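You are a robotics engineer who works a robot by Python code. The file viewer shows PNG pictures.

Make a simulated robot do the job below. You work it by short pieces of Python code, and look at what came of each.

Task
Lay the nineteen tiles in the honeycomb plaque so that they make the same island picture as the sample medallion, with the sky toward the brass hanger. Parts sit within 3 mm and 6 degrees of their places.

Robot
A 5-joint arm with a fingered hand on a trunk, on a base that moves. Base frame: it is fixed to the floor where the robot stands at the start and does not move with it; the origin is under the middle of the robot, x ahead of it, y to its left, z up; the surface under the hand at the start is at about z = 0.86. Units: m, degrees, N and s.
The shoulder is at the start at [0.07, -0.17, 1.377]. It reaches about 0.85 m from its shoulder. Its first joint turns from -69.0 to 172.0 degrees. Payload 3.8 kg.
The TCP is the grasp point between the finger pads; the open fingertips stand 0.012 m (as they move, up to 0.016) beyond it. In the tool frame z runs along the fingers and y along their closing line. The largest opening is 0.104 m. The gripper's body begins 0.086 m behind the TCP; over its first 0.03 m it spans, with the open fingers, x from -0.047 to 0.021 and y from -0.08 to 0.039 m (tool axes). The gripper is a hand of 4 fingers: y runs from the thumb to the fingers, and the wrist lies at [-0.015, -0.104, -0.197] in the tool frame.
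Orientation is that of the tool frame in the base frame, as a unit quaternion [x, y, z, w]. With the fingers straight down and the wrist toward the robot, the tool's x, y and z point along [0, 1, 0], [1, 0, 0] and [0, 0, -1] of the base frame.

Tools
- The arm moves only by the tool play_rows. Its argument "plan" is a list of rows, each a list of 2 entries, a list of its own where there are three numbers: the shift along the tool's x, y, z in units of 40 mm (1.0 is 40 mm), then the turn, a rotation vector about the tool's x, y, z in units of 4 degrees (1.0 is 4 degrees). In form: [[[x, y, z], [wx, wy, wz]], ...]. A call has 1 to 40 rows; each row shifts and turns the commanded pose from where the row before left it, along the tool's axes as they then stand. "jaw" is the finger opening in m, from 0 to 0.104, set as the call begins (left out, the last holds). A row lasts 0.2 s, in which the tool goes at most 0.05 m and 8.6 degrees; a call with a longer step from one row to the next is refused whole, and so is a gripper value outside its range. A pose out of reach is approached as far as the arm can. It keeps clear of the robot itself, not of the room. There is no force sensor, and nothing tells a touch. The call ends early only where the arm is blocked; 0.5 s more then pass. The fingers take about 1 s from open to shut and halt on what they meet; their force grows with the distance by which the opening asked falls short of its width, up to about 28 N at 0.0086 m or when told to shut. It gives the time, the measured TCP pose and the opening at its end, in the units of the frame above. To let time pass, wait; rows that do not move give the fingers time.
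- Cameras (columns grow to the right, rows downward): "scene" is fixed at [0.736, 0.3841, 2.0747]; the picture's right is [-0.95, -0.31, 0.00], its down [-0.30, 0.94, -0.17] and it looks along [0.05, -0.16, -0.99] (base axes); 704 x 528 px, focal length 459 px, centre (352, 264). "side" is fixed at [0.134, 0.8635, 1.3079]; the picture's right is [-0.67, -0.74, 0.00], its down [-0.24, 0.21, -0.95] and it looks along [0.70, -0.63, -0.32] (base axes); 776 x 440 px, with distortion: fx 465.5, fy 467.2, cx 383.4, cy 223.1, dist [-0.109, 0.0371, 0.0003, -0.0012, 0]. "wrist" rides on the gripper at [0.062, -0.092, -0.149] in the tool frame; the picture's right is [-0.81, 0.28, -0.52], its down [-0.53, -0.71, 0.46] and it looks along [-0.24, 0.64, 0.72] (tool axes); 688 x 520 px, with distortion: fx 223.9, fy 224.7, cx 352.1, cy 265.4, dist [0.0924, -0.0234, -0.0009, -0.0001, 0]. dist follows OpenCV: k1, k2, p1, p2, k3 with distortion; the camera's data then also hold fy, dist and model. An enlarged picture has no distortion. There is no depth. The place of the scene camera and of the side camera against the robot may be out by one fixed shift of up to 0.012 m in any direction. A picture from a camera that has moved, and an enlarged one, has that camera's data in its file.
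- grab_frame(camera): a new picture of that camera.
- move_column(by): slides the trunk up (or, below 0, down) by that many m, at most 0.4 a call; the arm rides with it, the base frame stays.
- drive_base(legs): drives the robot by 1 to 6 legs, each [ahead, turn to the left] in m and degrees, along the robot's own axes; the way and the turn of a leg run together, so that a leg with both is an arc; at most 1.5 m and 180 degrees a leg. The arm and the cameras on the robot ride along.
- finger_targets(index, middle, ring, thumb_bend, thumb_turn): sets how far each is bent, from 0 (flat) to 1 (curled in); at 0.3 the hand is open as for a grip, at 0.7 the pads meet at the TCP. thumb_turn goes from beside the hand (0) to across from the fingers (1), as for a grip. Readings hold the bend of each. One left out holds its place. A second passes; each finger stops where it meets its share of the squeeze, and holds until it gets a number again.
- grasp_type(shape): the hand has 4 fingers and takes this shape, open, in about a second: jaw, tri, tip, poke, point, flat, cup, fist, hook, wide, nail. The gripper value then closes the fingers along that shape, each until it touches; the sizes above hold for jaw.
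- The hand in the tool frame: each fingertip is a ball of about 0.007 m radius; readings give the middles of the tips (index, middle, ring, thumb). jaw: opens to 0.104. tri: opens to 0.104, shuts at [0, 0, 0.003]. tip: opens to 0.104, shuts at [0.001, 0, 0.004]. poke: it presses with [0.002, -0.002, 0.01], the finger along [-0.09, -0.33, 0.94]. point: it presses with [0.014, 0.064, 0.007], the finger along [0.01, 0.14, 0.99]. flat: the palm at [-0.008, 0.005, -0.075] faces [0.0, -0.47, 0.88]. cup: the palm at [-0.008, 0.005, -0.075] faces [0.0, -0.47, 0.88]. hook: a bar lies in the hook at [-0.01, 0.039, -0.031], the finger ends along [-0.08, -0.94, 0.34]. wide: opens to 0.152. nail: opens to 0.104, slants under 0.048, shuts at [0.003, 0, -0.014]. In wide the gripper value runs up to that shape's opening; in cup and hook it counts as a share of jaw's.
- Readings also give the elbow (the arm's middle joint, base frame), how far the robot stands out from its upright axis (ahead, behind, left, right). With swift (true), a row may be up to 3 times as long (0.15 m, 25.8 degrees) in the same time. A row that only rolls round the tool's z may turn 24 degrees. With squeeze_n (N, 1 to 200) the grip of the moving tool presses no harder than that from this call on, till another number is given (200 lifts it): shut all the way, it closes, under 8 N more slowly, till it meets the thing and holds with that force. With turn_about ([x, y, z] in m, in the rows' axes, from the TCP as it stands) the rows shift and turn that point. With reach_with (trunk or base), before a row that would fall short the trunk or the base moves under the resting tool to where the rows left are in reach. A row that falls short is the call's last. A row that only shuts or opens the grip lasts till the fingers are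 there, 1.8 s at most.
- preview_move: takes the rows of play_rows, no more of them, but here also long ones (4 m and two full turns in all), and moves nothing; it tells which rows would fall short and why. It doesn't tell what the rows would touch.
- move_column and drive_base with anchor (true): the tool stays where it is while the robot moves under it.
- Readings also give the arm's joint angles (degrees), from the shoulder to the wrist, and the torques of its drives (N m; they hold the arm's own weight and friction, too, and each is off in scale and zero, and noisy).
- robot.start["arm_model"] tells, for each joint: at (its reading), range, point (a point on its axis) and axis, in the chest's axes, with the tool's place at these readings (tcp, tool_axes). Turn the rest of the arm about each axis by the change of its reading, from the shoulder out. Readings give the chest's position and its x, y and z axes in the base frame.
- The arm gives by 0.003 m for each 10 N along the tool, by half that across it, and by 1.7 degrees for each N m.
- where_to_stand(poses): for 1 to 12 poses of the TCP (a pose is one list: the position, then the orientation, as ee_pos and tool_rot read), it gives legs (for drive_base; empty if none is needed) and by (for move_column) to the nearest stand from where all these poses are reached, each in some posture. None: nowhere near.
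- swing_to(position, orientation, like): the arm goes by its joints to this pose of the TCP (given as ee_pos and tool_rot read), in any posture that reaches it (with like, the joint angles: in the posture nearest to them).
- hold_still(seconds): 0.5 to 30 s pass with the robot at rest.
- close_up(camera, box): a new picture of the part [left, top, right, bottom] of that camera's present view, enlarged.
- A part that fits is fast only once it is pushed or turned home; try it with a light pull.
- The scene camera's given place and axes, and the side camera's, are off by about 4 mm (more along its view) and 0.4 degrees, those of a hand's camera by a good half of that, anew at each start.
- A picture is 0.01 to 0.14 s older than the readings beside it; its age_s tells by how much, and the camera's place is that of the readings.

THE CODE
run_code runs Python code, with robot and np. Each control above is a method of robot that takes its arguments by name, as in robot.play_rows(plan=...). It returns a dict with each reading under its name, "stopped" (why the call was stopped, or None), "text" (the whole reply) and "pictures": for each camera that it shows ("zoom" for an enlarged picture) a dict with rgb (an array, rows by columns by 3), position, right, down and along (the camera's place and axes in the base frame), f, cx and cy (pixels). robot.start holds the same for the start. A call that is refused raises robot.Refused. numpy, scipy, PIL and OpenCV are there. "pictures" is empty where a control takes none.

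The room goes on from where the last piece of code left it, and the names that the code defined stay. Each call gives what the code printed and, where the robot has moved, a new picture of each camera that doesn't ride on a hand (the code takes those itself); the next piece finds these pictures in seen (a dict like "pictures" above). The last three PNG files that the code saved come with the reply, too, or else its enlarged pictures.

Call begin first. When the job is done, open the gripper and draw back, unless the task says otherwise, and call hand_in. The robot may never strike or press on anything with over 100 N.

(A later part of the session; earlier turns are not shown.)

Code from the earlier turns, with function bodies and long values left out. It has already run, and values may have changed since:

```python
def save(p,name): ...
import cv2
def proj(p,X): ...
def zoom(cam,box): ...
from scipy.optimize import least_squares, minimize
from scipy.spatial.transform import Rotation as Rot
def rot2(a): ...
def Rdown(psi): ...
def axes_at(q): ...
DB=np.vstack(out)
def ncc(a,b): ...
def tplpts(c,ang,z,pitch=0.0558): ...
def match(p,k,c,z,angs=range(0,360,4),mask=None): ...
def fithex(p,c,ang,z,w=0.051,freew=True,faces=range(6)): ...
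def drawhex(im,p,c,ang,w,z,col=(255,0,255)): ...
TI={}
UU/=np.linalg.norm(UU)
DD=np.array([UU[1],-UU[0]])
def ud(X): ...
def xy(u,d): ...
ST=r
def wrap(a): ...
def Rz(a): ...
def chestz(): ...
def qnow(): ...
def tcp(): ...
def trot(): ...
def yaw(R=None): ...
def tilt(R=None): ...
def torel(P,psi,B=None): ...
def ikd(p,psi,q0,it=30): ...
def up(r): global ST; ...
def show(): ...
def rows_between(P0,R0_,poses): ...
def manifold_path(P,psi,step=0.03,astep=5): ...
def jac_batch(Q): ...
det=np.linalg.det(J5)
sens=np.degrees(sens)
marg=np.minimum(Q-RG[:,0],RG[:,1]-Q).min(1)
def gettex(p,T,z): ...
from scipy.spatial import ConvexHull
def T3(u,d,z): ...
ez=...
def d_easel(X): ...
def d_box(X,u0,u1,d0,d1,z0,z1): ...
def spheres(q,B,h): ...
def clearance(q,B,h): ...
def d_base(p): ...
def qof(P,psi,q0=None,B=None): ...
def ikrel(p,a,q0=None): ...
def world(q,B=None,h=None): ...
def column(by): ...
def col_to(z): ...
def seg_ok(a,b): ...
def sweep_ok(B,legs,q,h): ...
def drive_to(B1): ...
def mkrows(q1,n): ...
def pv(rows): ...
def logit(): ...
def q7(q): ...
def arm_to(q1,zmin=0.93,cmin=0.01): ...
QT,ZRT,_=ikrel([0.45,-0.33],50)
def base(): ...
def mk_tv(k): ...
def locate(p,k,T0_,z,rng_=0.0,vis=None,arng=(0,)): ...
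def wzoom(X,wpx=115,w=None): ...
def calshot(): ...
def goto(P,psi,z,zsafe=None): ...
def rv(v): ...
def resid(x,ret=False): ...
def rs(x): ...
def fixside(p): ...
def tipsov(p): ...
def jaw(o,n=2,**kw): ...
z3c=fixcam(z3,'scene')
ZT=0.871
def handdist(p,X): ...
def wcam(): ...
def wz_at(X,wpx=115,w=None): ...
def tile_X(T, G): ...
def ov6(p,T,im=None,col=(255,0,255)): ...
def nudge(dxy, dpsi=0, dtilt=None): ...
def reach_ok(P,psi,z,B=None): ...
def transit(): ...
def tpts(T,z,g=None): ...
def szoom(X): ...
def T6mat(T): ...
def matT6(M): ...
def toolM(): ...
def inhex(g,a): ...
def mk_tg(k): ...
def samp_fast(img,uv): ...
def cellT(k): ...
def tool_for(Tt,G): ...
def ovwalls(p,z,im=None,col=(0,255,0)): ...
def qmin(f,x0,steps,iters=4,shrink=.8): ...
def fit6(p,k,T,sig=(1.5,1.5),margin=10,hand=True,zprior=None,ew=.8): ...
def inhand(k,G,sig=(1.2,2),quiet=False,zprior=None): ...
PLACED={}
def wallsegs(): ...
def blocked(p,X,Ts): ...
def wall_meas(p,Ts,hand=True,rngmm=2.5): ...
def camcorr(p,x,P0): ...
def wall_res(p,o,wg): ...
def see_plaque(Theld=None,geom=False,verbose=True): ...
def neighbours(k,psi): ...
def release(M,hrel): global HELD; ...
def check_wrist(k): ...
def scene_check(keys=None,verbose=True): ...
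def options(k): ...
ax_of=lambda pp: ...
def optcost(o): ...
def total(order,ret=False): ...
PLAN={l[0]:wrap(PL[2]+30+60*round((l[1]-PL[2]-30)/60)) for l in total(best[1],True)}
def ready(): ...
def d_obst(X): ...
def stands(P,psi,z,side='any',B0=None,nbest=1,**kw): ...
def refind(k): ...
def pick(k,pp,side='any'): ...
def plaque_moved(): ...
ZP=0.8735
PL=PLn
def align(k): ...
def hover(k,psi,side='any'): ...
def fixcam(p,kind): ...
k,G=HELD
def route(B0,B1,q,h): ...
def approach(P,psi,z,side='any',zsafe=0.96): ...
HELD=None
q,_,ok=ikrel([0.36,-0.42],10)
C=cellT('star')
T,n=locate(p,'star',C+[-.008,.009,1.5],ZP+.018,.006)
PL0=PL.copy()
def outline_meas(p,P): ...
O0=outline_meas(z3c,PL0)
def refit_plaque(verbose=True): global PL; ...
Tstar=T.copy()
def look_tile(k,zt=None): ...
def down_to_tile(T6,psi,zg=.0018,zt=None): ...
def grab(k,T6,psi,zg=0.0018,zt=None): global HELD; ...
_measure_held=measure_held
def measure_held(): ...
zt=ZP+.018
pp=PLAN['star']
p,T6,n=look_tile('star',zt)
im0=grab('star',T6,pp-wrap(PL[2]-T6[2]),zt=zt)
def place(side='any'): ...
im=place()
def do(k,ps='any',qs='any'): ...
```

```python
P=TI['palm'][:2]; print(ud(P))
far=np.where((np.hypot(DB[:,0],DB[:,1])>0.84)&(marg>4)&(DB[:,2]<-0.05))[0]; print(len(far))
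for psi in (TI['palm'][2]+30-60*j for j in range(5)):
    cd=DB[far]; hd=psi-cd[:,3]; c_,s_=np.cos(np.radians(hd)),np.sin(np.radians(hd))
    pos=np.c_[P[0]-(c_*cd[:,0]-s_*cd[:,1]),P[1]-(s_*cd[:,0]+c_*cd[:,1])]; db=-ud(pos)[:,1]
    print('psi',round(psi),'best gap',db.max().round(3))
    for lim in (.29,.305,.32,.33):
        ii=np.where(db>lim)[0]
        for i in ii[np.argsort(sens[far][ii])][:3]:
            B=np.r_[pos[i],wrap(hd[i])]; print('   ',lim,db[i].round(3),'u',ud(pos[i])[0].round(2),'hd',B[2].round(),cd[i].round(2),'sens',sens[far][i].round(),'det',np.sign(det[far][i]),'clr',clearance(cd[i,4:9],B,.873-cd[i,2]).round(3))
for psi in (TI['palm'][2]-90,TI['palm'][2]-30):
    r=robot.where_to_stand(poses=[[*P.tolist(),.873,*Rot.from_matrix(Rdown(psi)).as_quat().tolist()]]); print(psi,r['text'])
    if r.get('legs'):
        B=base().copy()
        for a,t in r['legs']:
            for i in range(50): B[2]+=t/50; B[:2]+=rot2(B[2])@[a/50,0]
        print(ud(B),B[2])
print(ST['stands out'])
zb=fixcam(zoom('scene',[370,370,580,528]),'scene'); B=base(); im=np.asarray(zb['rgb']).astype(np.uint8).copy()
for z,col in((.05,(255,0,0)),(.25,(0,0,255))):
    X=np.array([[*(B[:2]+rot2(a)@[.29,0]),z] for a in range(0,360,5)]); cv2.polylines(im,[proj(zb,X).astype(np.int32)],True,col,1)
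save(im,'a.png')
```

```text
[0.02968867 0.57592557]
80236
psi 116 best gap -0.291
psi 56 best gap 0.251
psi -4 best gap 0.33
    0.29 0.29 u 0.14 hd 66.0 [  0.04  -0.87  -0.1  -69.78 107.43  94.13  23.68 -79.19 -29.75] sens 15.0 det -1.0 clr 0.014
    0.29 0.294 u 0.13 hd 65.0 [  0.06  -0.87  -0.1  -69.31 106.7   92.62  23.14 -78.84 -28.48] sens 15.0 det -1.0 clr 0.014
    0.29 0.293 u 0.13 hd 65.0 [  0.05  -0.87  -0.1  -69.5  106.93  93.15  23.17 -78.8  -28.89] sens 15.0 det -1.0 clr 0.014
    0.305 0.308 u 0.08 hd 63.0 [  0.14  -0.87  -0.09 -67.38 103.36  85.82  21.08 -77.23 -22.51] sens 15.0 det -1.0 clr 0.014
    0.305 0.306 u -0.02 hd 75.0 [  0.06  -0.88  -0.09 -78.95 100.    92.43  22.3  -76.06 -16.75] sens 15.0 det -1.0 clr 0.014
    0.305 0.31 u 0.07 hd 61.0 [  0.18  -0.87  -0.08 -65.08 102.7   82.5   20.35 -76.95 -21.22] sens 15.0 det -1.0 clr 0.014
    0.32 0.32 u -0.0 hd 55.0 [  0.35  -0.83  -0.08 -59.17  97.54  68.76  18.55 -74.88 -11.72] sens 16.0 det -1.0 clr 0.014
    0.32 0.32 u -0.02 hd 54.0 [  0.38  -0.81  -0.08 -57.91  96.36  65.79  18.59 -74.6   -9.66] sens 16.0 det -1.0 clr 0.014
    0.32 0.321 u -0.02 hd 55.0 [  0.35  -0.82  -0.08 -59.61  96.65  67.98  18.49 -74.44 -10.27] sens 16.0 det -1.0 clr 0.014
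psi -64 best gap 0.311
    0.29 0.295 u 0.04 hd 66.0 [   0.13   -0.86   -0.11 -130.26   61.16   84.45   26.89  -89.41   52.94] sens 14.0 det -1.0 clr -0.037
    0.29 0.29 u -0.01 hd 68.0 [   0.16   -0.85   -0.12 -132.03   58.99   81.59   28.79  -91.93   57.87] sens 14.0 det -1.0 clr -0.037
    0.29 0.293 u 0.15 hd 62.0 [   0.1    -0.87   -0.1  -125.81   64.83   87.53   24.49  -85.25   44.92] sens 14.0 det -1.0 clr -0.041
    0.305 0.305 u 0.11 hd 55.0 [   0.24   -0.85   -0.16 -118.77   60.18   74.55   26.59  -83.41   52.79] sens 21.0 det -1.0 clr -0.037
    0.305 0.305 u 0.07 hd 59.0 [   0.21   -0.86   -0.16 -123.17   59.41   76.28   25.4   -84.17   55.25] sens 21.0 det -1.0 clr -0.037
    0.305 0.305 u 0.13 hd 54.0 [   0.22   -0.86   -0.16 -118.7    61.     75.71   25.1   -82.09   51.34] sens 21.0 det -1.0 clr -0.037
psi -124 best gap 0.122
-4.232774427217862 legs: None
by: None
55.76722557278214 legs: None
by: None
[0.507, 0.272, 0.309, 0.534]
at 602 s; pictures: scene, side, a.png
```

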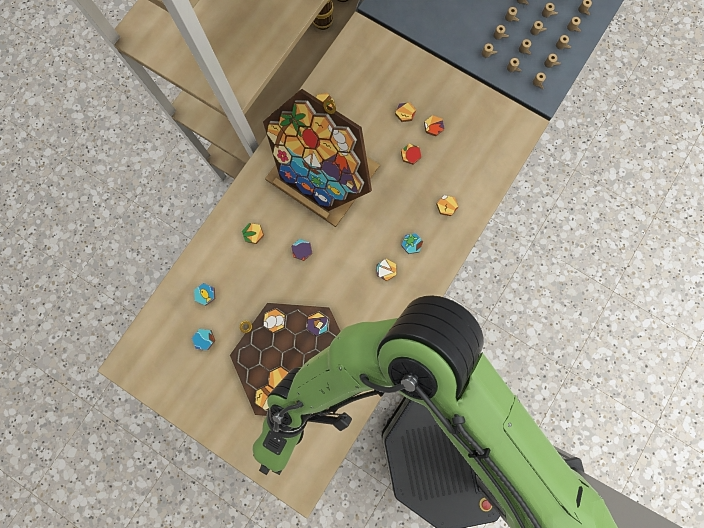

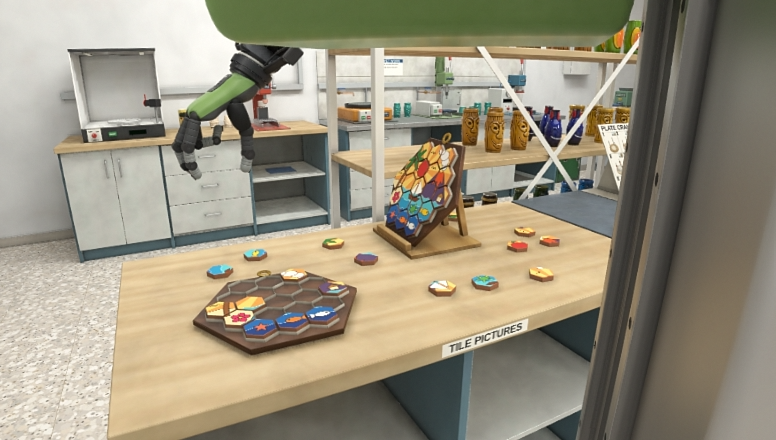

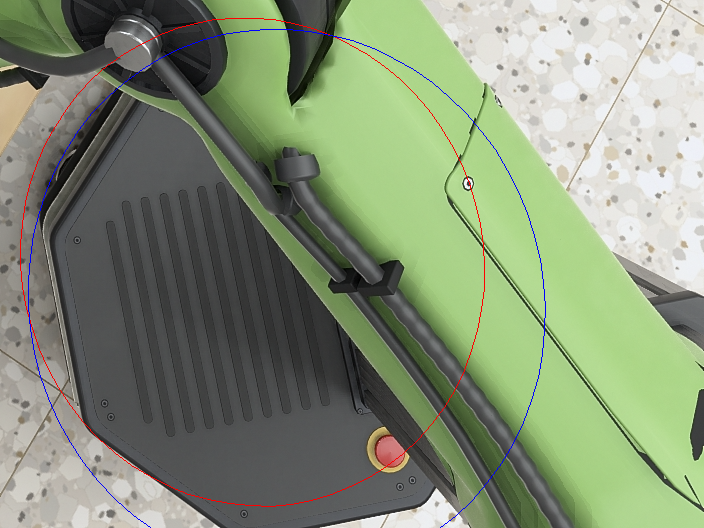

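```python
psi=TI['palm'][2]-90
cd=DB[far]; hd=psi-cd[:,3]; c_,s_=np.cos(np.radians(hd)),np.sin(np.radians(hd))
pos=np.c_[P[0]-(c_*cd[:,0]-s_*cd[:,1]),P[1]-(s_*cd[:,0]+c_*cd[:,1])]; db=-ud(pos)[:,1]
for lo in range(-60,170,20):
    for lim in (.295,.31):
        ii=np.where((db>lim)&(cd[:,4]>lo)&(cd[:,4]<lo+20))[0]
        for i in ii[np.argsort(sens[far][ii])][:1]:
            B=np.r_[pos[i],wrap(hd[i])]; print(lo,len(ii),db[i].round(3),'u',ud(pos[i])[0].round(2),'hd',B[2].round(),cd[i].round(2),'sens',sens[far][i].round(),'det',np.sign(det[far][i]),'clr',clearance(cd[i,4:9],B,.873-cd[i,2]).round(3))
s1=fixcam(zoom('scene',[90,0,390,225]),'scene'); s2=fixside(zoom('side',[310,0,640,240]))
def ovbox(p,items):
    im=np.asarray(p['rgb']).astype(np.uint8).copy()
    for a,b,col in items:
        X=np.array([T3(*(np.array(a)+(np.array(b)-np.array(a))*t)) for t in np.linspace(0,1,20)]); cv2.polylines(im,[proj(p,X).astype(np.int32)],False,col,1)
    return im
it=[((.27,.67,.86),(.27,.67,1.7),(255,0,0)),((.27,.67,1.0),(-.6,.67,1.0),(255,0,0)),((.27,.67,1.35),(-.6,.67,1.35),(0,0,255))]
save(ovbox(s1,it),'a.png'); save(ovbox(s2,it),'b.png')
```

```text
60 59 0.296 u -0.16 hd 42.0 [  0.64  -0.62  -0.25 -45.81  79.83  37.92   6.53 -51.93  10.39] sens 34.0 det 1.0 clr 0.014
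80 8314 0.299 u -0.04 hd 81.0 [ -0.01  -0.88  -0.1  -85.02  99.57  97.72  23.13 -75.9  -15.88] sens 15.0 det -1.0 clr 0.014
80 4091 0.312 u -0.02 hd 70.0 [  0.13  -0.88  -0.09 -74.65  98.78  86.49  21.26 -75.71 -14.65] sens 15.0 det -1.0 clr 0.014
100 3323 0.301 u 0.03 hd 75.0 [  0.01  -0.88  -0.1  -79.02 102.82  96.32  23.48 -77.01 -21.5 ] sens 15.0 det -1.0 clr 0.014
100 1418 0.31 u 0.07 hd 61.0 [  0.18  -0.87  -0.08 -65.08 102.7   82.5   20.35 -76.95 -21.22] sens 15.0 det -1.0 clr 0.014
at 602 s; pictures: a.png, b.png
```

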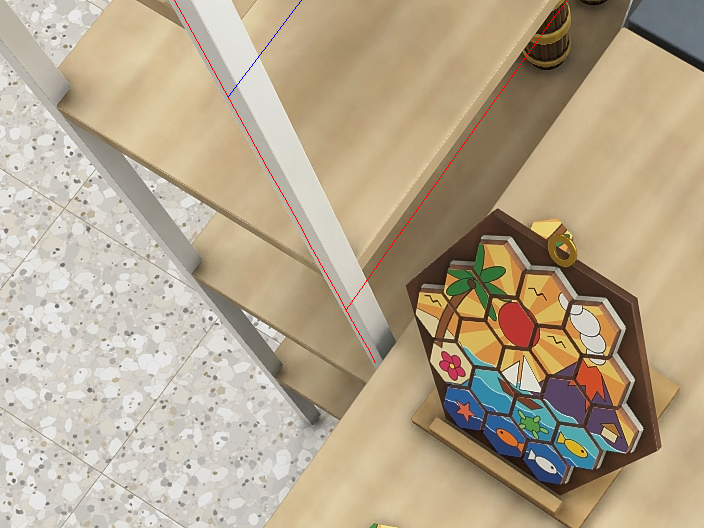

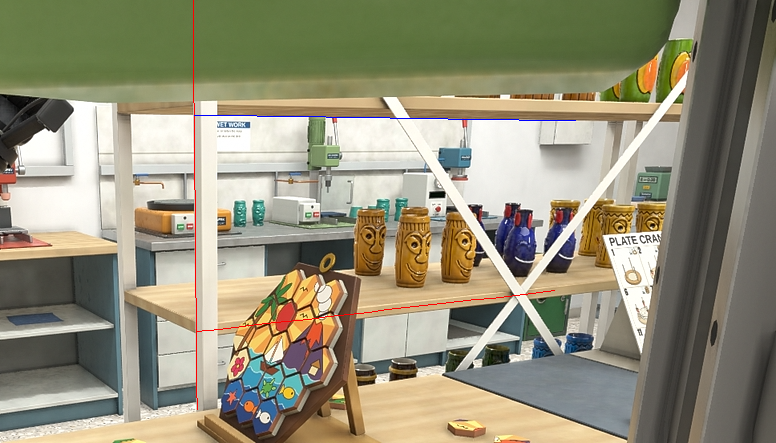

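```python
ez=ez+np.r_[0.009*DD-.002*UU,0]; EH=ConvexHull(ez).equations
psi=TI['palm'][2]-90
def farstand(gap,hd):
    bestv=None
    for u in np.arange(-.06,.1,.01):
        B=np.r_[xy(u,-gap),hd]; p,a=torel(TI['palm'],psi,B); q,z,ok=ikd(p,a,[100,82,23,-77,-19])
        if ok:
            J=jac_batch(q[None])[0][0][[0,1,3,4,5]]; Ji=np.linalg.inv(J); s_=np.degrees(np.sqrt((Ji[:,:2]**2).sum()*1e-4+(Ji[:,2:]**2).sum()*np.radians(3)**2))
            print(gap,hd,round(u,2),q.round(1),round(z,3),round(s_,1),round(clearance(q,B,.873-z),3))
farstand(.305,62)
Bf=np.r_[xy(0.0,-.305),62]; Bpre=np.r_[Bf[:2]-rot2(62)@[.36,0],62]; print(ud(Bpre))
p_,a_=torel(TI['palm'],psi,Bf); QF,ZF,ok=ikd(p_,a_,[100,82,23,-77,-19]); print(QF,ZF,ok)
for t in np.linspace(0,1,11):
    q=QT+(QF-QT)*t; Pq,Rq=world(q,Bpre,1.486); print(round(t,1),ud(Pq).round(2),Pq[2].round(2),Rq[:,2].round(2),clearance(q,Bpre,1.486).round(3))
drive_to(Bpre); refit_plaque(); scene_check(); save(wcam(),'a.png')
```

```text
0.305 62 -0.06 [ 95.   72.7  27.8 -82.6  -8. ] -0.046 11.0 0.013
0.305 62 -0.05 [ 95.6  73.5  27.9 -82.8  -9. ] -0.045 10.9 0.013
0.305 62 -0.04 [ 96.2  74.3  27.9 -83.  -10. ] -0.044 10.9 0.013
0.305 62 -0.03 [ 96.8  75.1  27.8 -83.1 -10.9] -0.044 10.9 0.013
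0.305 62 -0.02 [ 97.4  75.9  27.7 -83.1 -11.9] -0.044 10.9 0.013
0.305 62 -0.01 [ 98.   76.8  27.6 -83.1 -12.9] -0.044 10.9 0.013
0.305 62 0.0 [ 98.5  77.6  27.3 -83.  -13.9] -0.045 11.0 0.013
0.305 62 0.01 [ 99.1  78.4  27.1 -82.9 -14.9] -0.047 11.1 0.013
0.305 62 0.02 [ 99.7  79.3  26.7 -82.6 -16. ] -0.049 11.2 0.013
0.305 62 0.03 [100.3  80.1  26.3 -82.3 -17. ] -0.052 11.4 0.013
0.305 62 0.04 [100.9  81.   25.8 -81.9 -18. ] -0.055 11.6 0.013
0.305 62 0.05 [101.5  81.8  25.2 -81.4 -19.1] -0.059 11.9 0.013
0.305 62 0.06 [102.1  82.7  24.5 -80.8 -20.1] -0.063 12.3 0.013
0.305 62 0.07 [102.7  83.6  23.8 -80.1 -21.2] -0.068 12.8 0.013
0.305 62 0.08 [103.3  84.5  22.9 -79.3 -22.3] -0.074 13.4 0.013
0.305 62 0.09 [103.9  85.5  21.8 -78.3 -23.4] -0.081 14.2 0.013
[-0.35005553 -0.3890305 ]
[ 98.54154005  77.58234197  27.3379282  -83.02449008 -13.93865804] -0.04549082367260504 True
0.0 [0.01 0.04] 1.17 [ 0. -0. -1.] 0.323
0.1 [0.1  0.16] 1.29 [ 0.41  0.26 -0.87] 0.24
0.2 [0.12 0.28] 1.44 [ 0.74  0.33 -0.59] 0.281
0.3 [0.07 0.38] 1.58 [ 0.94  0.19 -0.29] 0.259
0.4 [-0.04  0.46] 1.68 [ 0.99 -0.09 -0.13] 0.179
0.5 [-0.18  0.52] 1.73 [ 0.92 -0.37 -0.15] 0.123
0.6 [-0.3   0.55] 1.7 [ 0.77 -0.55 -0.33] 0.085
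0.7 [-0.38  0.56] 1.64 [ 0.58 -0.57 -0.59] 0.065
0.8 [-0.41  0.55] 1.55 [ 0.38 -0.44 -0.82] 0.064
0.9 [-0.38  0.53] 1.48 [ 0.18 -0.22 -0.96] 0.073
1.0 [-0.32  0.49] 1.44 [-0.  0. -1.] 0.102
drove; err [ 2. -1.] 0.3
  plaque vs start [-0.41 -0.82 -0.19] n 110 res 0.14 True
  scene rays [0.2 0.6 0.4] 0.996
  scene wfish [ 1.2 -0.1 -0. ] 0.994
  scene flower [ 1.1  0.8 -0.1] 0.989
  scene cloud [1.  0.8 0.4] 0.983
  scene hut [0.4 0.8 0.3] 0.989
  scene ofish [ 0.8 -0.5  0.3] 0.994
  scene trunk [ 0.7 -0.1  1.3] 0.99
  scene star [0.8 0.5 0.2] 0.993
at 614 s; pictures: scene, side, a.png
```

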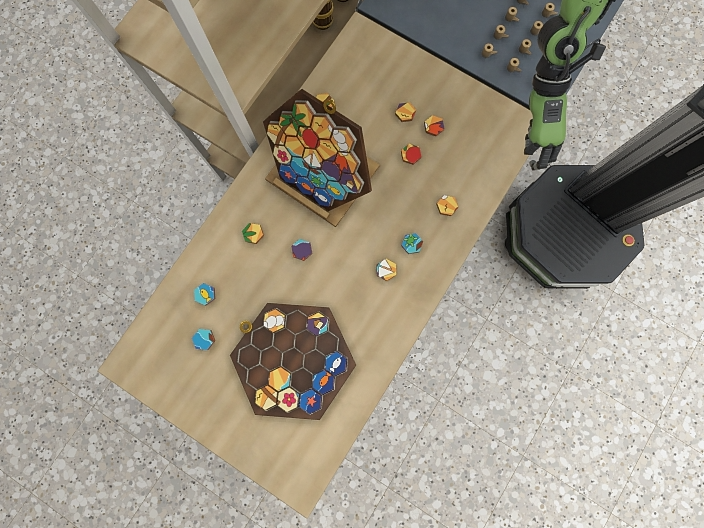

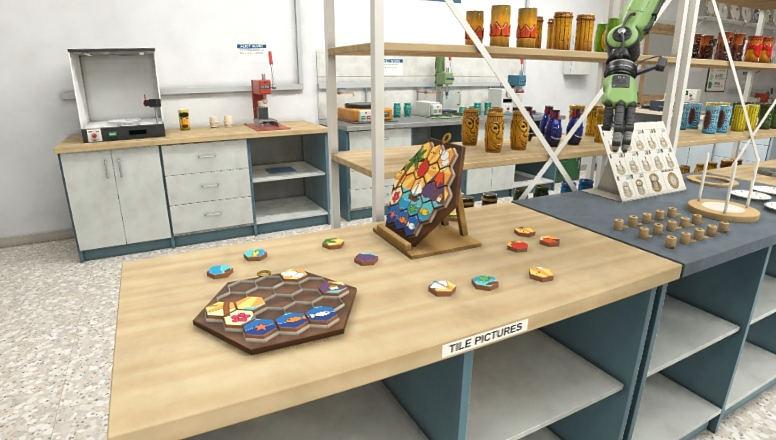

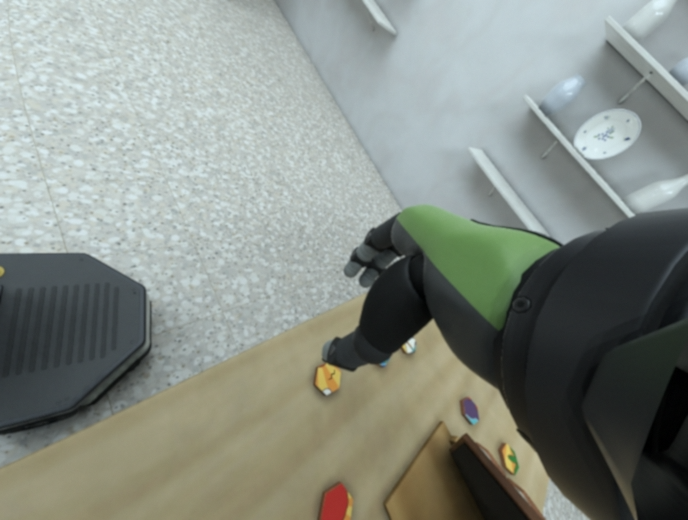

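```python
def sens_of(q):
    J=jac_batch(q[None])[0][0][[0,1,3,4,5]]; Ji=np.linalg.inv(J); return np.degrees(np.sqrt((Ji[:,:2]**2).sum()*1e-4+(Ji[:,2:]**2).sum()*np.radians(3)**2))
cd=DB[far]; hd=psi-cd[:,3]; c_,s_=np.cos(np.radians(hd)),np.sin(np.radians(hd))
pos=np.c_[P[0]-(c_*cd[:,0]-s_*cd[:,1]),P[1]-(s_*cd[:,0]+c_*cd[:,1])]; db=-ud(pos)[:,1]
for zl in (-.10,-.12,-.14,-.17,-.2):
  for lo,hi in((-60,30),(30,170)):
    for lim in (.27,.285,.30,.315):
        ii=np.where((db>lim)&(cd[:,4]>lo)&(cd[:,4]<hi)&(cd[:,2]<zl))[0]
        for i in ii[np.argsort(sens[far][ii])][:1]:
            B=np.r_[pos[i],wrap(hd[i])]; X,r_=spheres(cd[i,4:9],B,.873-cd[i,2]); print(zl,len(ii),db[i].round(3),'u',ud(pos[i])[0].round(2),'hd',B[2].round(),cd[i].round(2),'sens',sens[far][i].round(),'det',np.sign(det[far][i]),'clr',clearance(cd[i,4:9],B,.873-cd[i,2]).round(3),'low',(X[12:,2]-r_[12:]).min().round(3))
```

```text
-0.1 20884 0.274 u 0.18 hd 66.0 [ -0.01  -0.86  -0.11 -70.61 110.3   98.98  25.99 -80.91 -34.7 ] sens 15.0 det -1.0 clr 0.012 low 0.921
-0.1 13350 0.289 u 0.09 hd 73.0 [ -0.03  -0.87  -0.11 -77.56 106.73 100.2   25.41 -78.74 -28.08] sens 15.0 det -1.0 clr 0.012 low 0.92
-0.1 7219 0.3 u 0.06 hd 72.0 [  0.03  -0.88  -0.1  -76.11 104.12  95.35  23.08 -77.15 -23.79] sens 15.0 det -1.0 clr 0.012 low 0.914
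-0.1 2817 0.316 u -0.12 hd 63.0 [  0.34  -0.84  -0.1  -67.25  91.54  69.16  18.32 -71.89  -2.38] sens 18.0 det -1.0 clr 0.012 low 0.917
-0.12 17536 0.272 u 0.14 hd 74.0 [ -0.09  -0.85  -0.12 -78.07 110.3  105.25  28.15 -80.54 -33.79] sens 15.0 det -1.0 clr 0.012 low 0.928
-0.12 10562 0.286 u 0.02 hd 84.0 [ -0.12  -0.85  -0.12 -88.5  104.7  107.3   25.96 -76.9  -23.74] sens 15.0 det -1.0 clr 0.012 low 0.929
-0.12 5264 0.301 u -0.15 hd 48.0 [  0.57  -0.69  -0.12 -51.89  84.96  47.1   23.06 -72.79   6.14] sens 18.0 det -1.0 clr 0.012 low 0.931
-0.12 1840 0.315 u -0.11 hd 49.0 [  0.52  -0.74  -0.12 -53.45  89.05  52.45  16.73 -69.16   1.26] sens 23.0 det -1.0 clr 0.012 low 0.935
-0.14 13842 0.276 u -0.23 hd 50.0 [  0.6   -0.66  -0.14 -54.02  77.76  43.4   30.76 -75.63  14.02] sens 16.0 det -1.0 clr 0.012 low 0.928
-0.14 7690 0.286 u -0.19 hd 47.0 [  0.61  -0.65  -0.14 -50.83  79.93  42.24  28.07 -74.12  11.27] sens 17.0 det -1.0 clr 0.012 low 0.934
-0.14 3363 0.302 u -0.14 hd 43.0 [  0.61  -0.65  -0.14 -47.48  84.07  42.32  21.18 -69.97   6.65] sens 22.0 det -1.0 clr 0.012 low 0.949
-0.14 923 0.317 u -0.13 hd 53.0 [  0.49  -0.77  -0.14 -57.7   88.53  56.09  13.25 -65.45   2.04] sens 36.0 det -1.0 clr 0.012 low 0.955
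-0.17 8428 0.27 u -0.25 hd 50.0 [  0.61  -0.65  -0.17 -54.25  75.05  41.83  30.15 -73.06  16.62] sens 20.0 det -1.0 clr 0.012 low 0.942
-0.17 3777 0.286 u -0.17 hd 39.0 [  0.67  -0.58  -0.17 -43.55  78.13  35.04  26.67 -70.44  11.33] sens 23.0 det -1.0 clr 0.012 low 0.952
-0.17 1059 0.303 u -0.15 hd 43.0 [  0.62  -0.65  -0.17 -47.41  82.97  41.43  17.03 -65.     7.74] sens 40.0 det -1.0 clr 0.012 low 0.977
-0.17 47 0.315 u -0.13 hd 48.0 [  0.56  -0.71  -0.19 -51.86  87.04  48.94   6.36 -57.47   3.71] sens 160.0 det 1.0 clr 0.012 low 0.999
-0.2 4998 0.271 u 0.03 hd 91.0 [ -0.22  -0.82  -0.28 -95.15 111.48 119.76   6.09 -52.43 -31.87] sens 24.0 det 1.0 clr 0.012 low 1.015
-0.2 1727 0.286 u -0.19 hd 44.0 [  0.64  -0.62  -0.28 -48.06  76.46  37.76   6.28 -49.31  13.78] sens 28.0 det 1.0 clr 0.012 low 1.015
-0.2 216 0.3 u -0.16 hd 44.0 [  0.62  -0.64  -0.24 -47.91  81.19  40.61   6.62 -53.3    9.54] sens 41.0 det 1.0 clr 0.012 low 1.015
at 614 s; pictures: none, as the robot has not moved
```

```python
s2=fixside(zoom('side',[540,250,776,440]))
it=[((-.266,d,.0),(-.266,d,.86),c) for d,c in((0,(255,0,0)),(.03,(0,255,0)),(.06,(255,255,0)))]
save(ovbox(s2,it),'a.png')
zb=fixcam(zoom('scene',[480,150,680,300]),'scene'); B=base(); im=np.asarray(zb['rgb']).astype(np.uint8).copy()
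for z,col in((.05,(255,0,0)),(.25,(0,0,255))):
    X=np.array([[*(B[:2]+rot2(a)@[.28,0]),z] for a in range(0,360,5)]); cv2.polylines(im,[proj(zb,X).astype(np.int32)],True,col,1)
    X=np.array([[*(B[:2]+rot2(B[2]+a)@[.28,0]),z] for a in (0,-62,-90)])
    for v in proj(zb,X): cv2.circle(im,tuple(int(a) for a in v),4,col,-1)
save(im,'b.png')
w=wcam(); zw=fixcam(zoom('wrist',[0,230,280,442]),'wrist'); im=np.asarray(zw['rgb']).astype(np.uint8).copy()
for z,col in((.05,(255,0,0)),(.25,(0,0,255))):
    X=np.array([[*(B[:2]+rot2(B[2]+a)@[.28,0]),z] for a in range(-110,70,5)]); cv2.polylines(im,[proj(zw,X).astype(np.int32)],False,col,1)
save(im,'c.png')
```

```text
at 614 s; pictures: a.png, b.png, c.png
```

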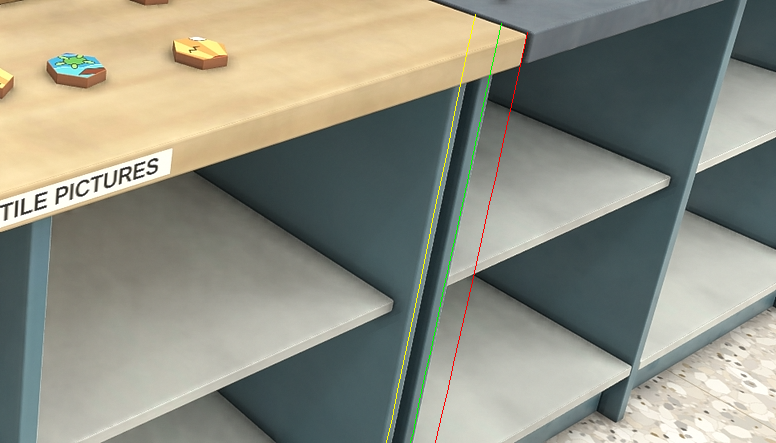

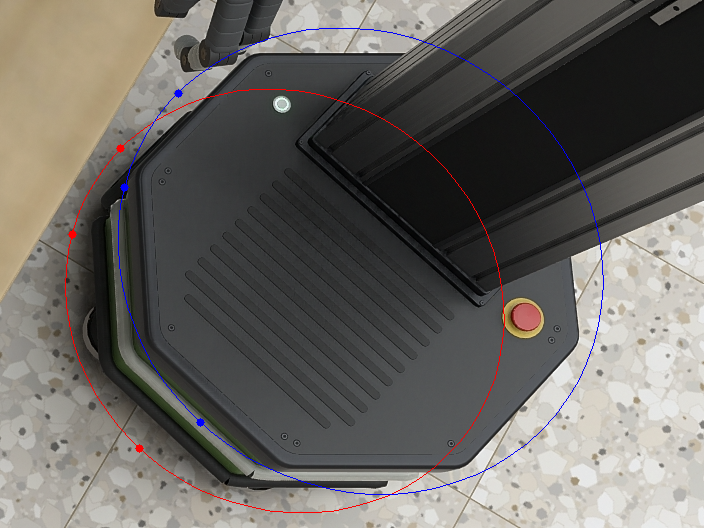

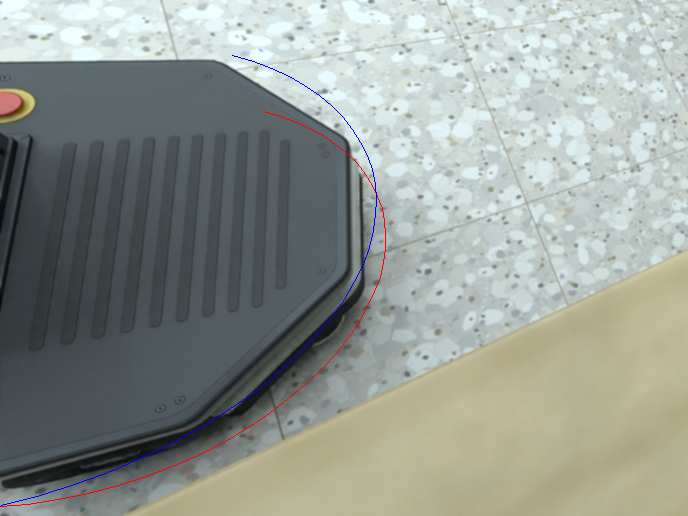

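```python
def low_of(q,B,h): X,r_=spheres(q,B,h); return (X[12:,2]-r_[12:]).min()
for gap in (.28,.29,.295,.30,.31):
    for u in (-.17,-.16,-.15):
        B=np.r_[xy(u,-gap),48]; p_,a_=torel(TI['palm'],psi,B); q,z,ok=ikd(p_,a_,[84,46,24,-73,7]); print(gap,u,ok,q.round(1),round(z,3),round(sens_of(q),1),round(low_of(q,B,.873-z),3))
Bf=np.r_[xy(-.17,-.295),48]; Bpre=np.r_[Bf[:2]-rot2(48)@[.24,0],48]; print(ud(Bpre))
p_,a_=torel(TI['palm'],psi,Bf); QF,ZF,ok=ikd(p_,a_,[84,46,24,-73,7]); print(QF,ZF,ok)
for t in np.linspace(0,1,11):
    q=QT+(QF-QT)*t; Pq,Rq=world(q,Bpre,1.486); print(round(t,1),ud(Pq).round(2),Pq[2].round(2),Rq[:,2].round(2),clearance(q,Bpre,1.486).round(3))
drive_to(Bpre); show()
```

```text
0.28 -0.17 True [ 83.3  46.   34.4 -83.1   8.1] -0.08 12.2 0.889
0.28 -0.16 True [ 84.3  46.8  35.1 -84.4   7. ] -0.07 11.7 0.879
0.28 -0.15 True [ 85.2  47.6  35.6 -85.6   5.9] -0.06 11.3 0.871
0.29 -0.17 True [ 83.4  46.   29.  -77.7   8. ] -0.105 14.4 0.913
0.29 -0.16 True [ 84.4  46.9  30.  -79.4   6.9] -0.092 13.5 0.902
0.29 -0.15 True [ 85.3  47.7  30.8 -80.8   5.8] -0.081 12.8 0.892
0.295 -0.17 True [ 83.4  46.1  25.7 -74.4   8. ] -0.12 16.7 0.929
0.295 -0.16 True [ 84.4  46.9  27.  -76.4   6.8] -0.106 15.1 0.916
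0.295 -0.15 True [ 85.4  47.7  28.  -78.    5.7] -0.094 14.1 0.905
0.3 -0.17 True [ 83.3  46.   21.5 -70.1   8. ] -0.141 22.0 0.95
0.3 -0.16 True [ 84.4  46.9  23.3 -72.7   6.8] -0.123 18.2 0.933
0.3 -0.15 True [ 85.4  47.8  24.7 -74.7   5.7] -0.109 16.2 0.92
0.31 -0.17 False [ 82.6  45.4  -1.6 -46.6   8.8] -0.183 22.6 0.938
0.31 -0.16 False [ 84.8  47.2  24.5 -74.1   6.4] -0.191 16.8 1.002
0.31 -0.15 True [ 85.3  47.7  13.6 -63.6   5.8] -0.164 50.7 0.975
[-0.38288571 -0.40581369]
[ 83.37896753  46.05636177  25.7134829  -74.38839115   7.9547845 ] -0.12040717650529742 True
0.0 [-0.14  0.09] 1.17 [ 0. -0. -1.] 0.278
0.1 [-0.09  0.23] 1.26 [ 0.39  0.16 -0.91] 0.24
0.2 [-0.11  0.35] 1.37 [ 0.69  0.17 -0.71] 0.278
0.3 [-0.17  0.44] 1.46 [ 0.86  0.03 -0.51] 0.195
0.4 [-0.26  0.51] 1.51 [ 0.89 -0.17 -0.42] 0.129
0.5 [-0.34  0.55] 1.51 [ 0.83 -0.34 -0.45] 0.082
0.6 [-0.39  0.57] 1.47 [ 0.69 -0.42 -0.58] 0.057
0.7 [-0.4   0.57] 1.42 [ 0.53 -0.39 -0.75] 0.05
0.8 [-0.35  0.55] 1.37 [ 0.35 -0.27 -0.9 ] 0.059
0.9 [-0.27  0.52] 1.35 [ 0.17 -0.12 -0.98] 0.083
1.0 [-0.18  0.47] 1.37 [-0.  0. -1.] 0.129
drove; err [-1.  4.] 0.1
t 617.6 tcp [ 0.5155 -0.2701  1.1706] yaw 98.3 tilt [0.1 0.1] q [-45.9 121.1 105.5  17.2  81.9] h 1.487 B [-0.0309     -0.3834     48.14140117] open 0.0581
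at 618 s; pictures: scene, side
```

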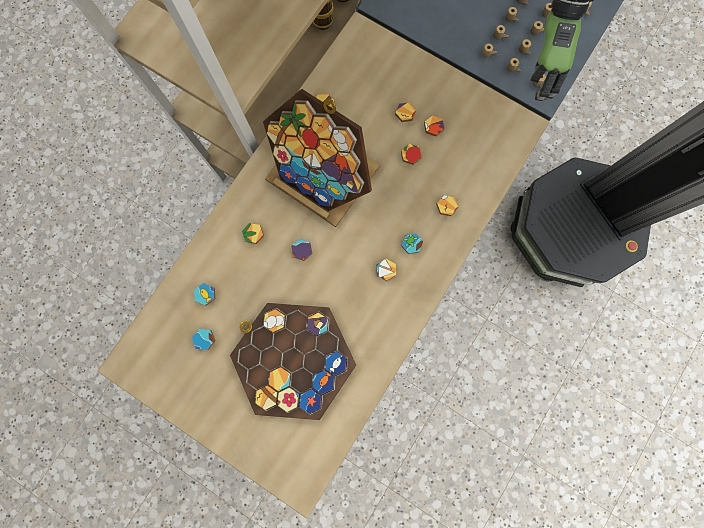

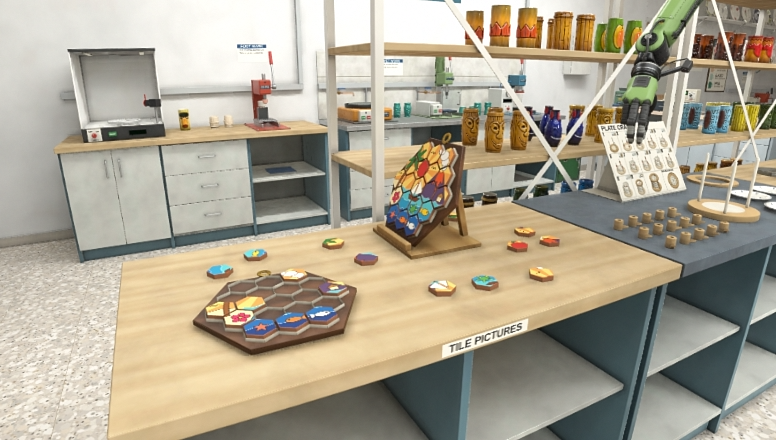

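```python
def arm_to(q1,zmin=0.93,cmin=0.01):
    q0=qnow()
    for t in np.linspace(0,1,16):
        q=q0+(q1-q0)*t; P,R=world(q); c=clearance(q,base(),chestz())
        assert P[2]>zmin and c>cmin,('unsafe',t,P,c)
    P,R=world(q1); err=None
    n=np.linalg.svd(jac_batch(q1[None])[0][0])[0][:3,5]; n=Rz(base()[2])@n/np.linalg.norm(n)
    for dzz in (0,1.5,-1.5,3,-3,5,-5,7,-7,10,-10):
        try:
            up(robot.swing_to(position=(P+n*dzz/1000).tolist(),orientation=Rot.from_matrix(R).as_quat().tolist(),like=q7(q1))); break
        except robot.Refused as e: err=e
    else: raise err
    logit()
    if dzz or abs(qnow()-q1).max()>4: print('swing off',dzz,'dq',(qnow()-q1).round(1))
    assert np.linalg.norm(tcp()-P)<0.03,ST['text']
jaw(.066); up(robot.drive_base(legs=[[-.2,0]])); print(ud(base()))
for t in (.2,.4,.6,.8,1.):
    arm_to(QT+(QF-QT)*t,cmin=.06); show()
```

```text
[-0.56023386 -0.49815771]
swing off -1.5 dq [-0.1  0.6 -0.3  0.2  0.5]
t 622.7 tcp [ 0.6339 -0.4606  1.3679] yaw 79.4 tilt [-21.2 -39.8] q [-20.2 106.6  89.3  -1.   67.6] h 1.487 B [-0.1676     -0.5385     47.96295917] open 0.0649
t 624.4 tcp [ 0.7528 -0.6454  1.5089] yaw 52.1 tilt [-41.6 -50.9] q [  6.2  90.7  73.5 -19.4  51.9] h 1.487 B [-0.1677     -0.5385     47.96295917] open 0.0649
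t 626.4 tcp [ 0.7758 -0.7911  1.473 ] yaw 4.2 tilt [-47.5 -26.4] q [ 31.1  76.3  57.9 -38.   38. ] h 1.487 B [-0.1661     -0.5384     47.96295917] open 0.0649
t 628.0 tcp [ 0.7698 -0.7503  1.369 ] yaw -16.7 tilt [-24.8  -8.8] q [ 57.7  61.   41.4 -55.8  22.5] h 1.487 B [-0.1662     -0.5386     47.96295917] open 0.0649
t 629.6 tcp [ 0.7264 -0.5635  1.3664] yaw -4.5 tilt [-0.1 -0.1] q [ 83.   46.   26.3 -74.7   8.2] h 1.487 B [-0.1661     -0.5387     47.96295917] open 0.0649
at 630 s; pictures: scene, side
```

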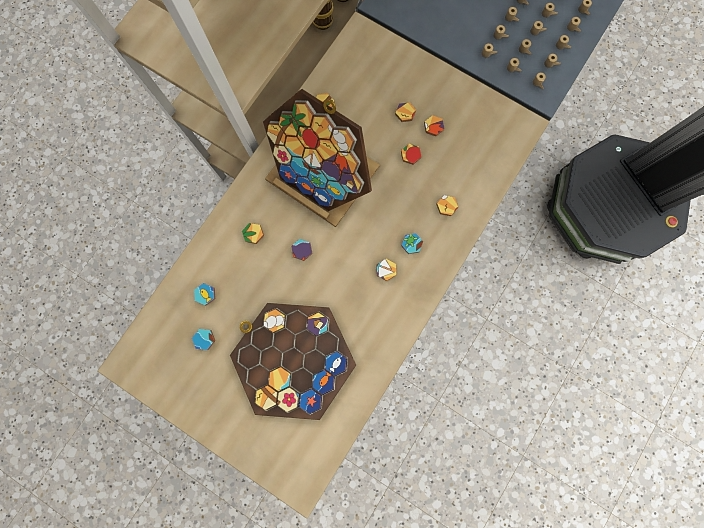

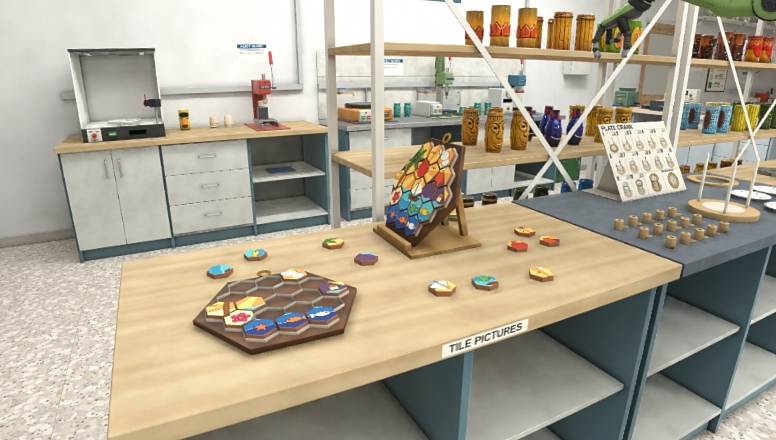

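```python
print(sweep_ok(base(),[[.31,0]],qnow(),chestz()))
up(robot.drive_base(legs=[[.31,0]])); print(ud(base()),ud(tcp()))
print(clearance(qnow(),base(),chestz()-.4)); col_to(.975); show()
w=wcam(); save(w,'a.png'); p=wz_at(np.r_[TI['palm'][:2],ZT]); T,n=locate(p,'palm',TI['palm'],ZT,.006); print(T,n,TI['palm'])
save(ov6(p,np.r_[T,ZT,0,0]),'b.png'); v=T[:2]-tcp()[:2]; print(rot2(-base()[2])@v)
```

```text
0.0793795657975617
[-0.28809255 -0.35690358] [-0.09485014  0.51601788]
0.07828446746380383
t 637.3 tcp [ 0.9365 -0.3372  0.9732] yaw -4.6 tilt [0. 0.] q [ 83.1  46.1  25.6 -74.2   8.2] h 1.095 B [ 0.0434     -0.3056     47.67890625] open 0.0649
[ 1.02322239 -0.2317959  85.98503946] 0.9909901034173018 [ 1.02338449 -0.23403024 85.76722557]
[0.1363229  0.00684589]
at 637 s; pictures: scene, side, a.png, b.png
```

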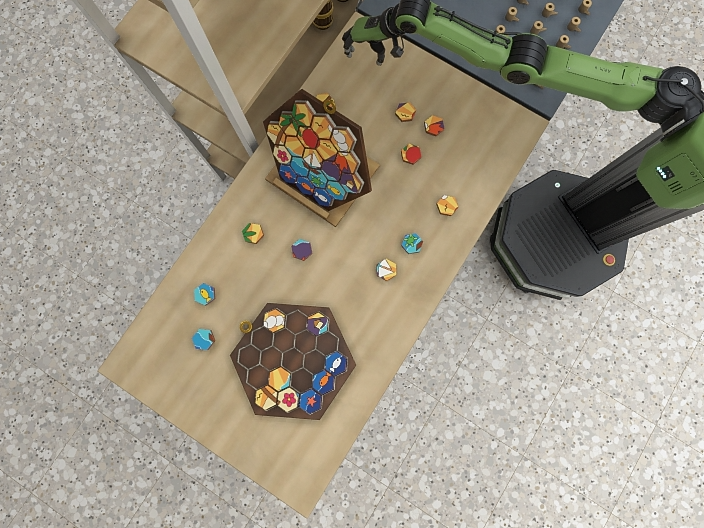

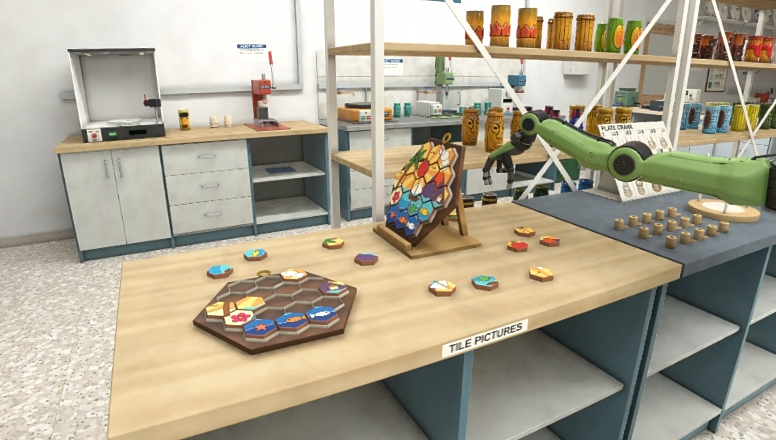

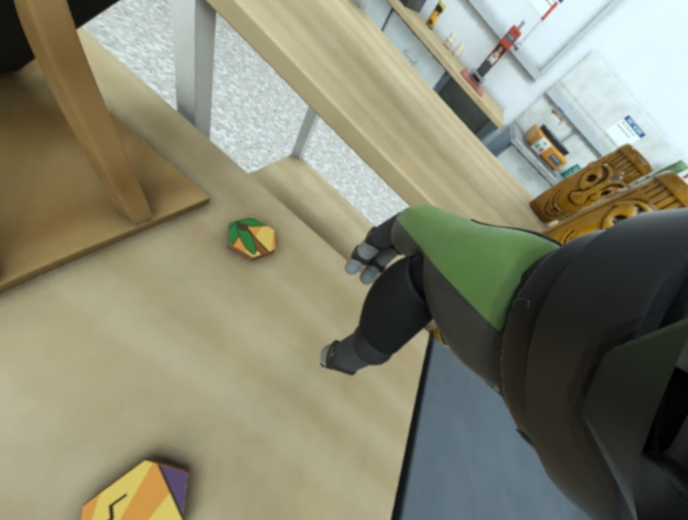

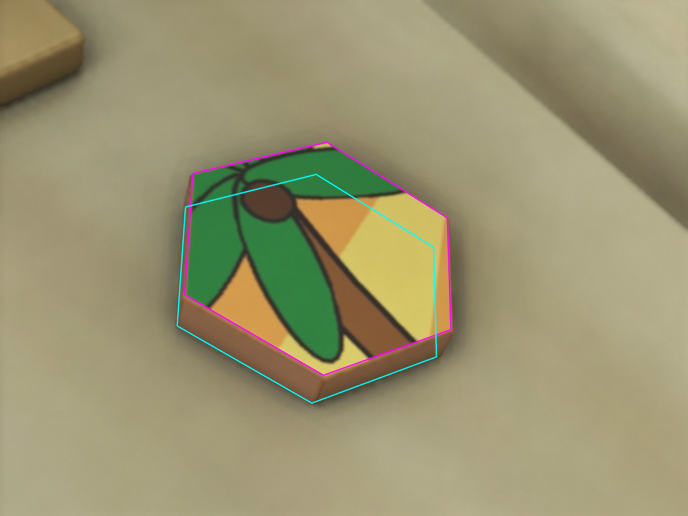

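```python
TI['palm']=T.copy(); col_to(.935)
up(robot.drive_base(legs=[[.118,0]]))
def base_fix():
    r_=rot2(-base()[2])@(tcp()[:2]-base()[:2]); v=rot2(-base()[2])@(TI['palm'][:2]-tcp()[:2]); t=v[1]/r_[0]; return v[0]+t*r_[1],np.degrees(t)
a,t=base_fix(); print(a,t,ud(base()))
if abs(t)>.3: up(robot.drive_base(legs=[[0,float(t)]]))
a,t=base_fix(); print(a,t)
if abs(a)>.003: up(robot.drive_base(legs=[[float(a),0]]))
print(base_fix(),ud(base())); col_to(.915); show()
p,T6,n=look_tile('palm'); save(ov6(p,T6),'a.png'); save(wcam(),'b.png')
psi=T6[2]-90; q,z,ok=qof(T6[:2],psi,qnow()); print(q,z,ok,sens_of(q),low_of(q,base(),.873-z),wrap(psi-yaw()))
save(fixside(zoom('side',[430,110,776,306])),'c.png')
```

```text
0.009655874953844958 0.6132887247861691 [-0.18054501 -0.29971218]
0.009530666919047021 -0.03942870475676652
(np.float64(0.0013887377895991286), np.float64(-0.0021402686918956322)) [-0.17272461 -0.29543417]
t 642.6 tcp [ 1.0228 -0.2314  0.9166] yaw -4.0 tilt [-0.1  0.1] q [ 83.3  46.1  25.7 -74.2   8.1] h 1.038 B [ 0.1285    -0.2126    48.3402906] open 0.0649
palm hover: tile-map [ 0.3  0.9 -0.   0.2] [-0.1 -0.3] ncc 0.806 vis 0.67 tool err [0.8 0.5] tilt [-0.1  0.1]
[ 83.05254962  45.90865236  24.50198477 -72.96127569   8.32575476] -0.12883352875200121 True 18.074937040270463 0.9371959207264795 -0.05153902313219305
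at 643 s; pictures: scene, side, a.png, b.png, c.png
```

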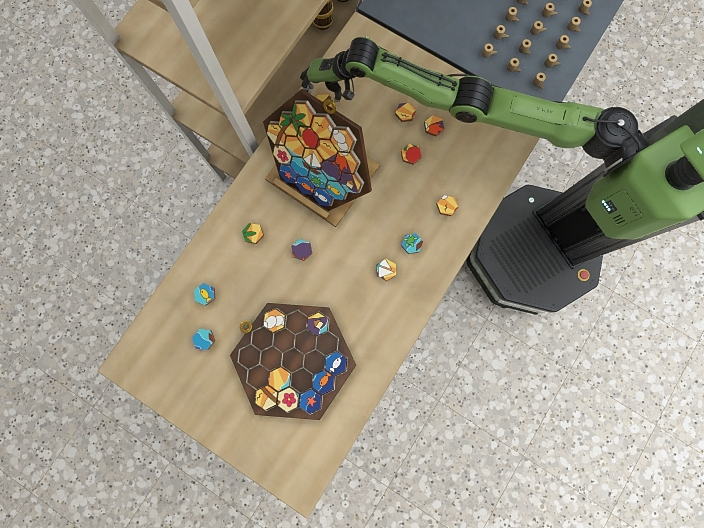

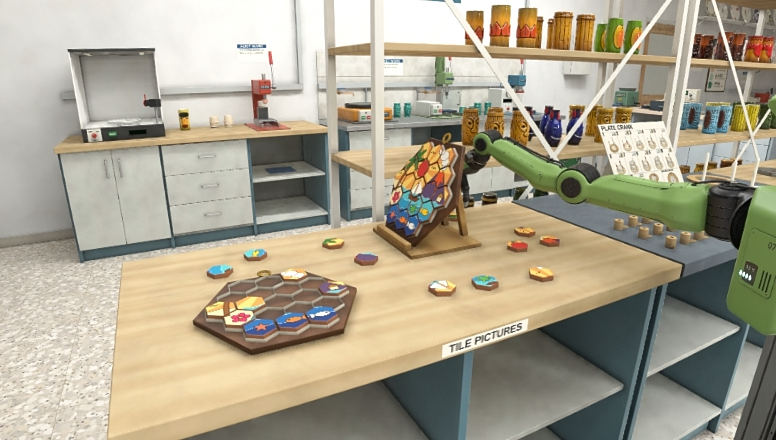

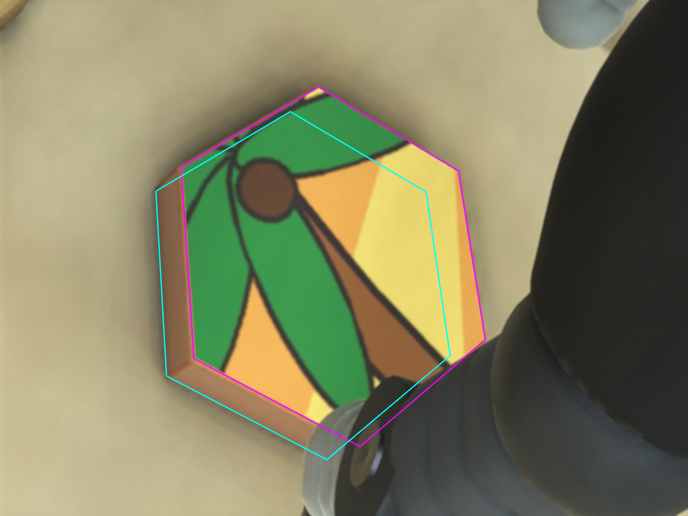

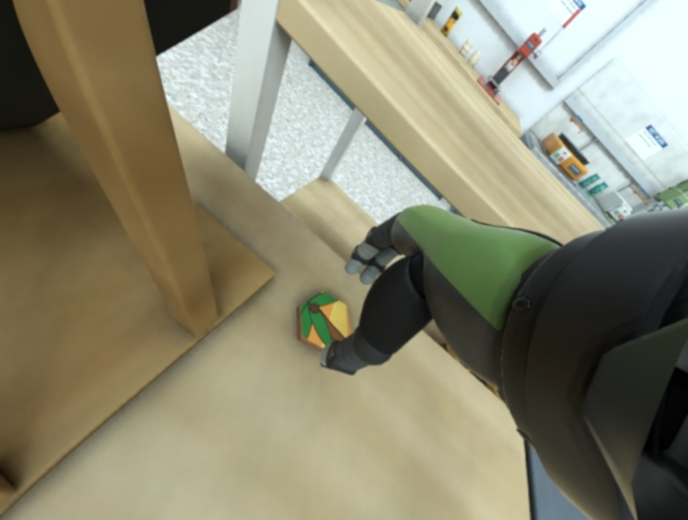

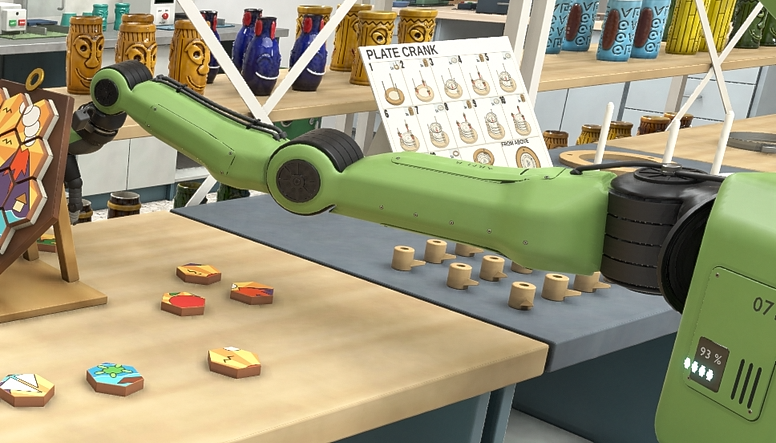

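```python
T6b=T6.copy(); T6b[:2]=tcp()[:2]-rot2(yaw())@[.001,0]
im0=grab('palm',T6b,yaw()); save(im0,'a.png')
up(robot.drive_base(legs=[[-.15,0]])); print(ud(base()),ud(tcp()))
print(min(clearance(qnow(),base(),chestz()+d) for d in np.linspace(0,.32,9))); col_to(1.24)
legs=[[-.44,0],[0,47],[.48,0],[0,-47]]; print(sweep_ok(base(),legs,qnow(),chestz()))
assert sweep_ok(base(),legs,qnow(),chestz())>.05
up(robot.drive_base(legs=legs)); print(ud(base()),ud(tcp())); show()
G,p,T,n=inhand('palm',HELD[1]); HELD=('palm',G); save(ov6(p,T),'b.png')
```

```text
low [0.0007 0.002  0.0026 0.0029] [ 1.0228 -0.2309  0.8739] tile in tool [-0.5 -1.   2.7]
  in hand: xyz [ 0.4 -2.3  3.3] rel yaw 89.1 tilt [ 0.7 -0.5] ncc 0.793 vis 0.63 open 0.0469
Traceback (most recent call last):
  File "code60", line 3, in <module>
    im0=grab('palm',T6b,yaw()); save(im0,'a.png')
  File "code49", line 52, in grab
    column(-.006); jaw(.066); column(.04); raise RuntimeError('grip too high, put back')
                                           ^^^^^^^^^^^^^^^^^^^^^^^^^^^^^^^^^^^^^^^^^^^^^
RuntimeError: grip too high, put back
at 653 s; pictures: scene, side, 1243_zoom.png
```

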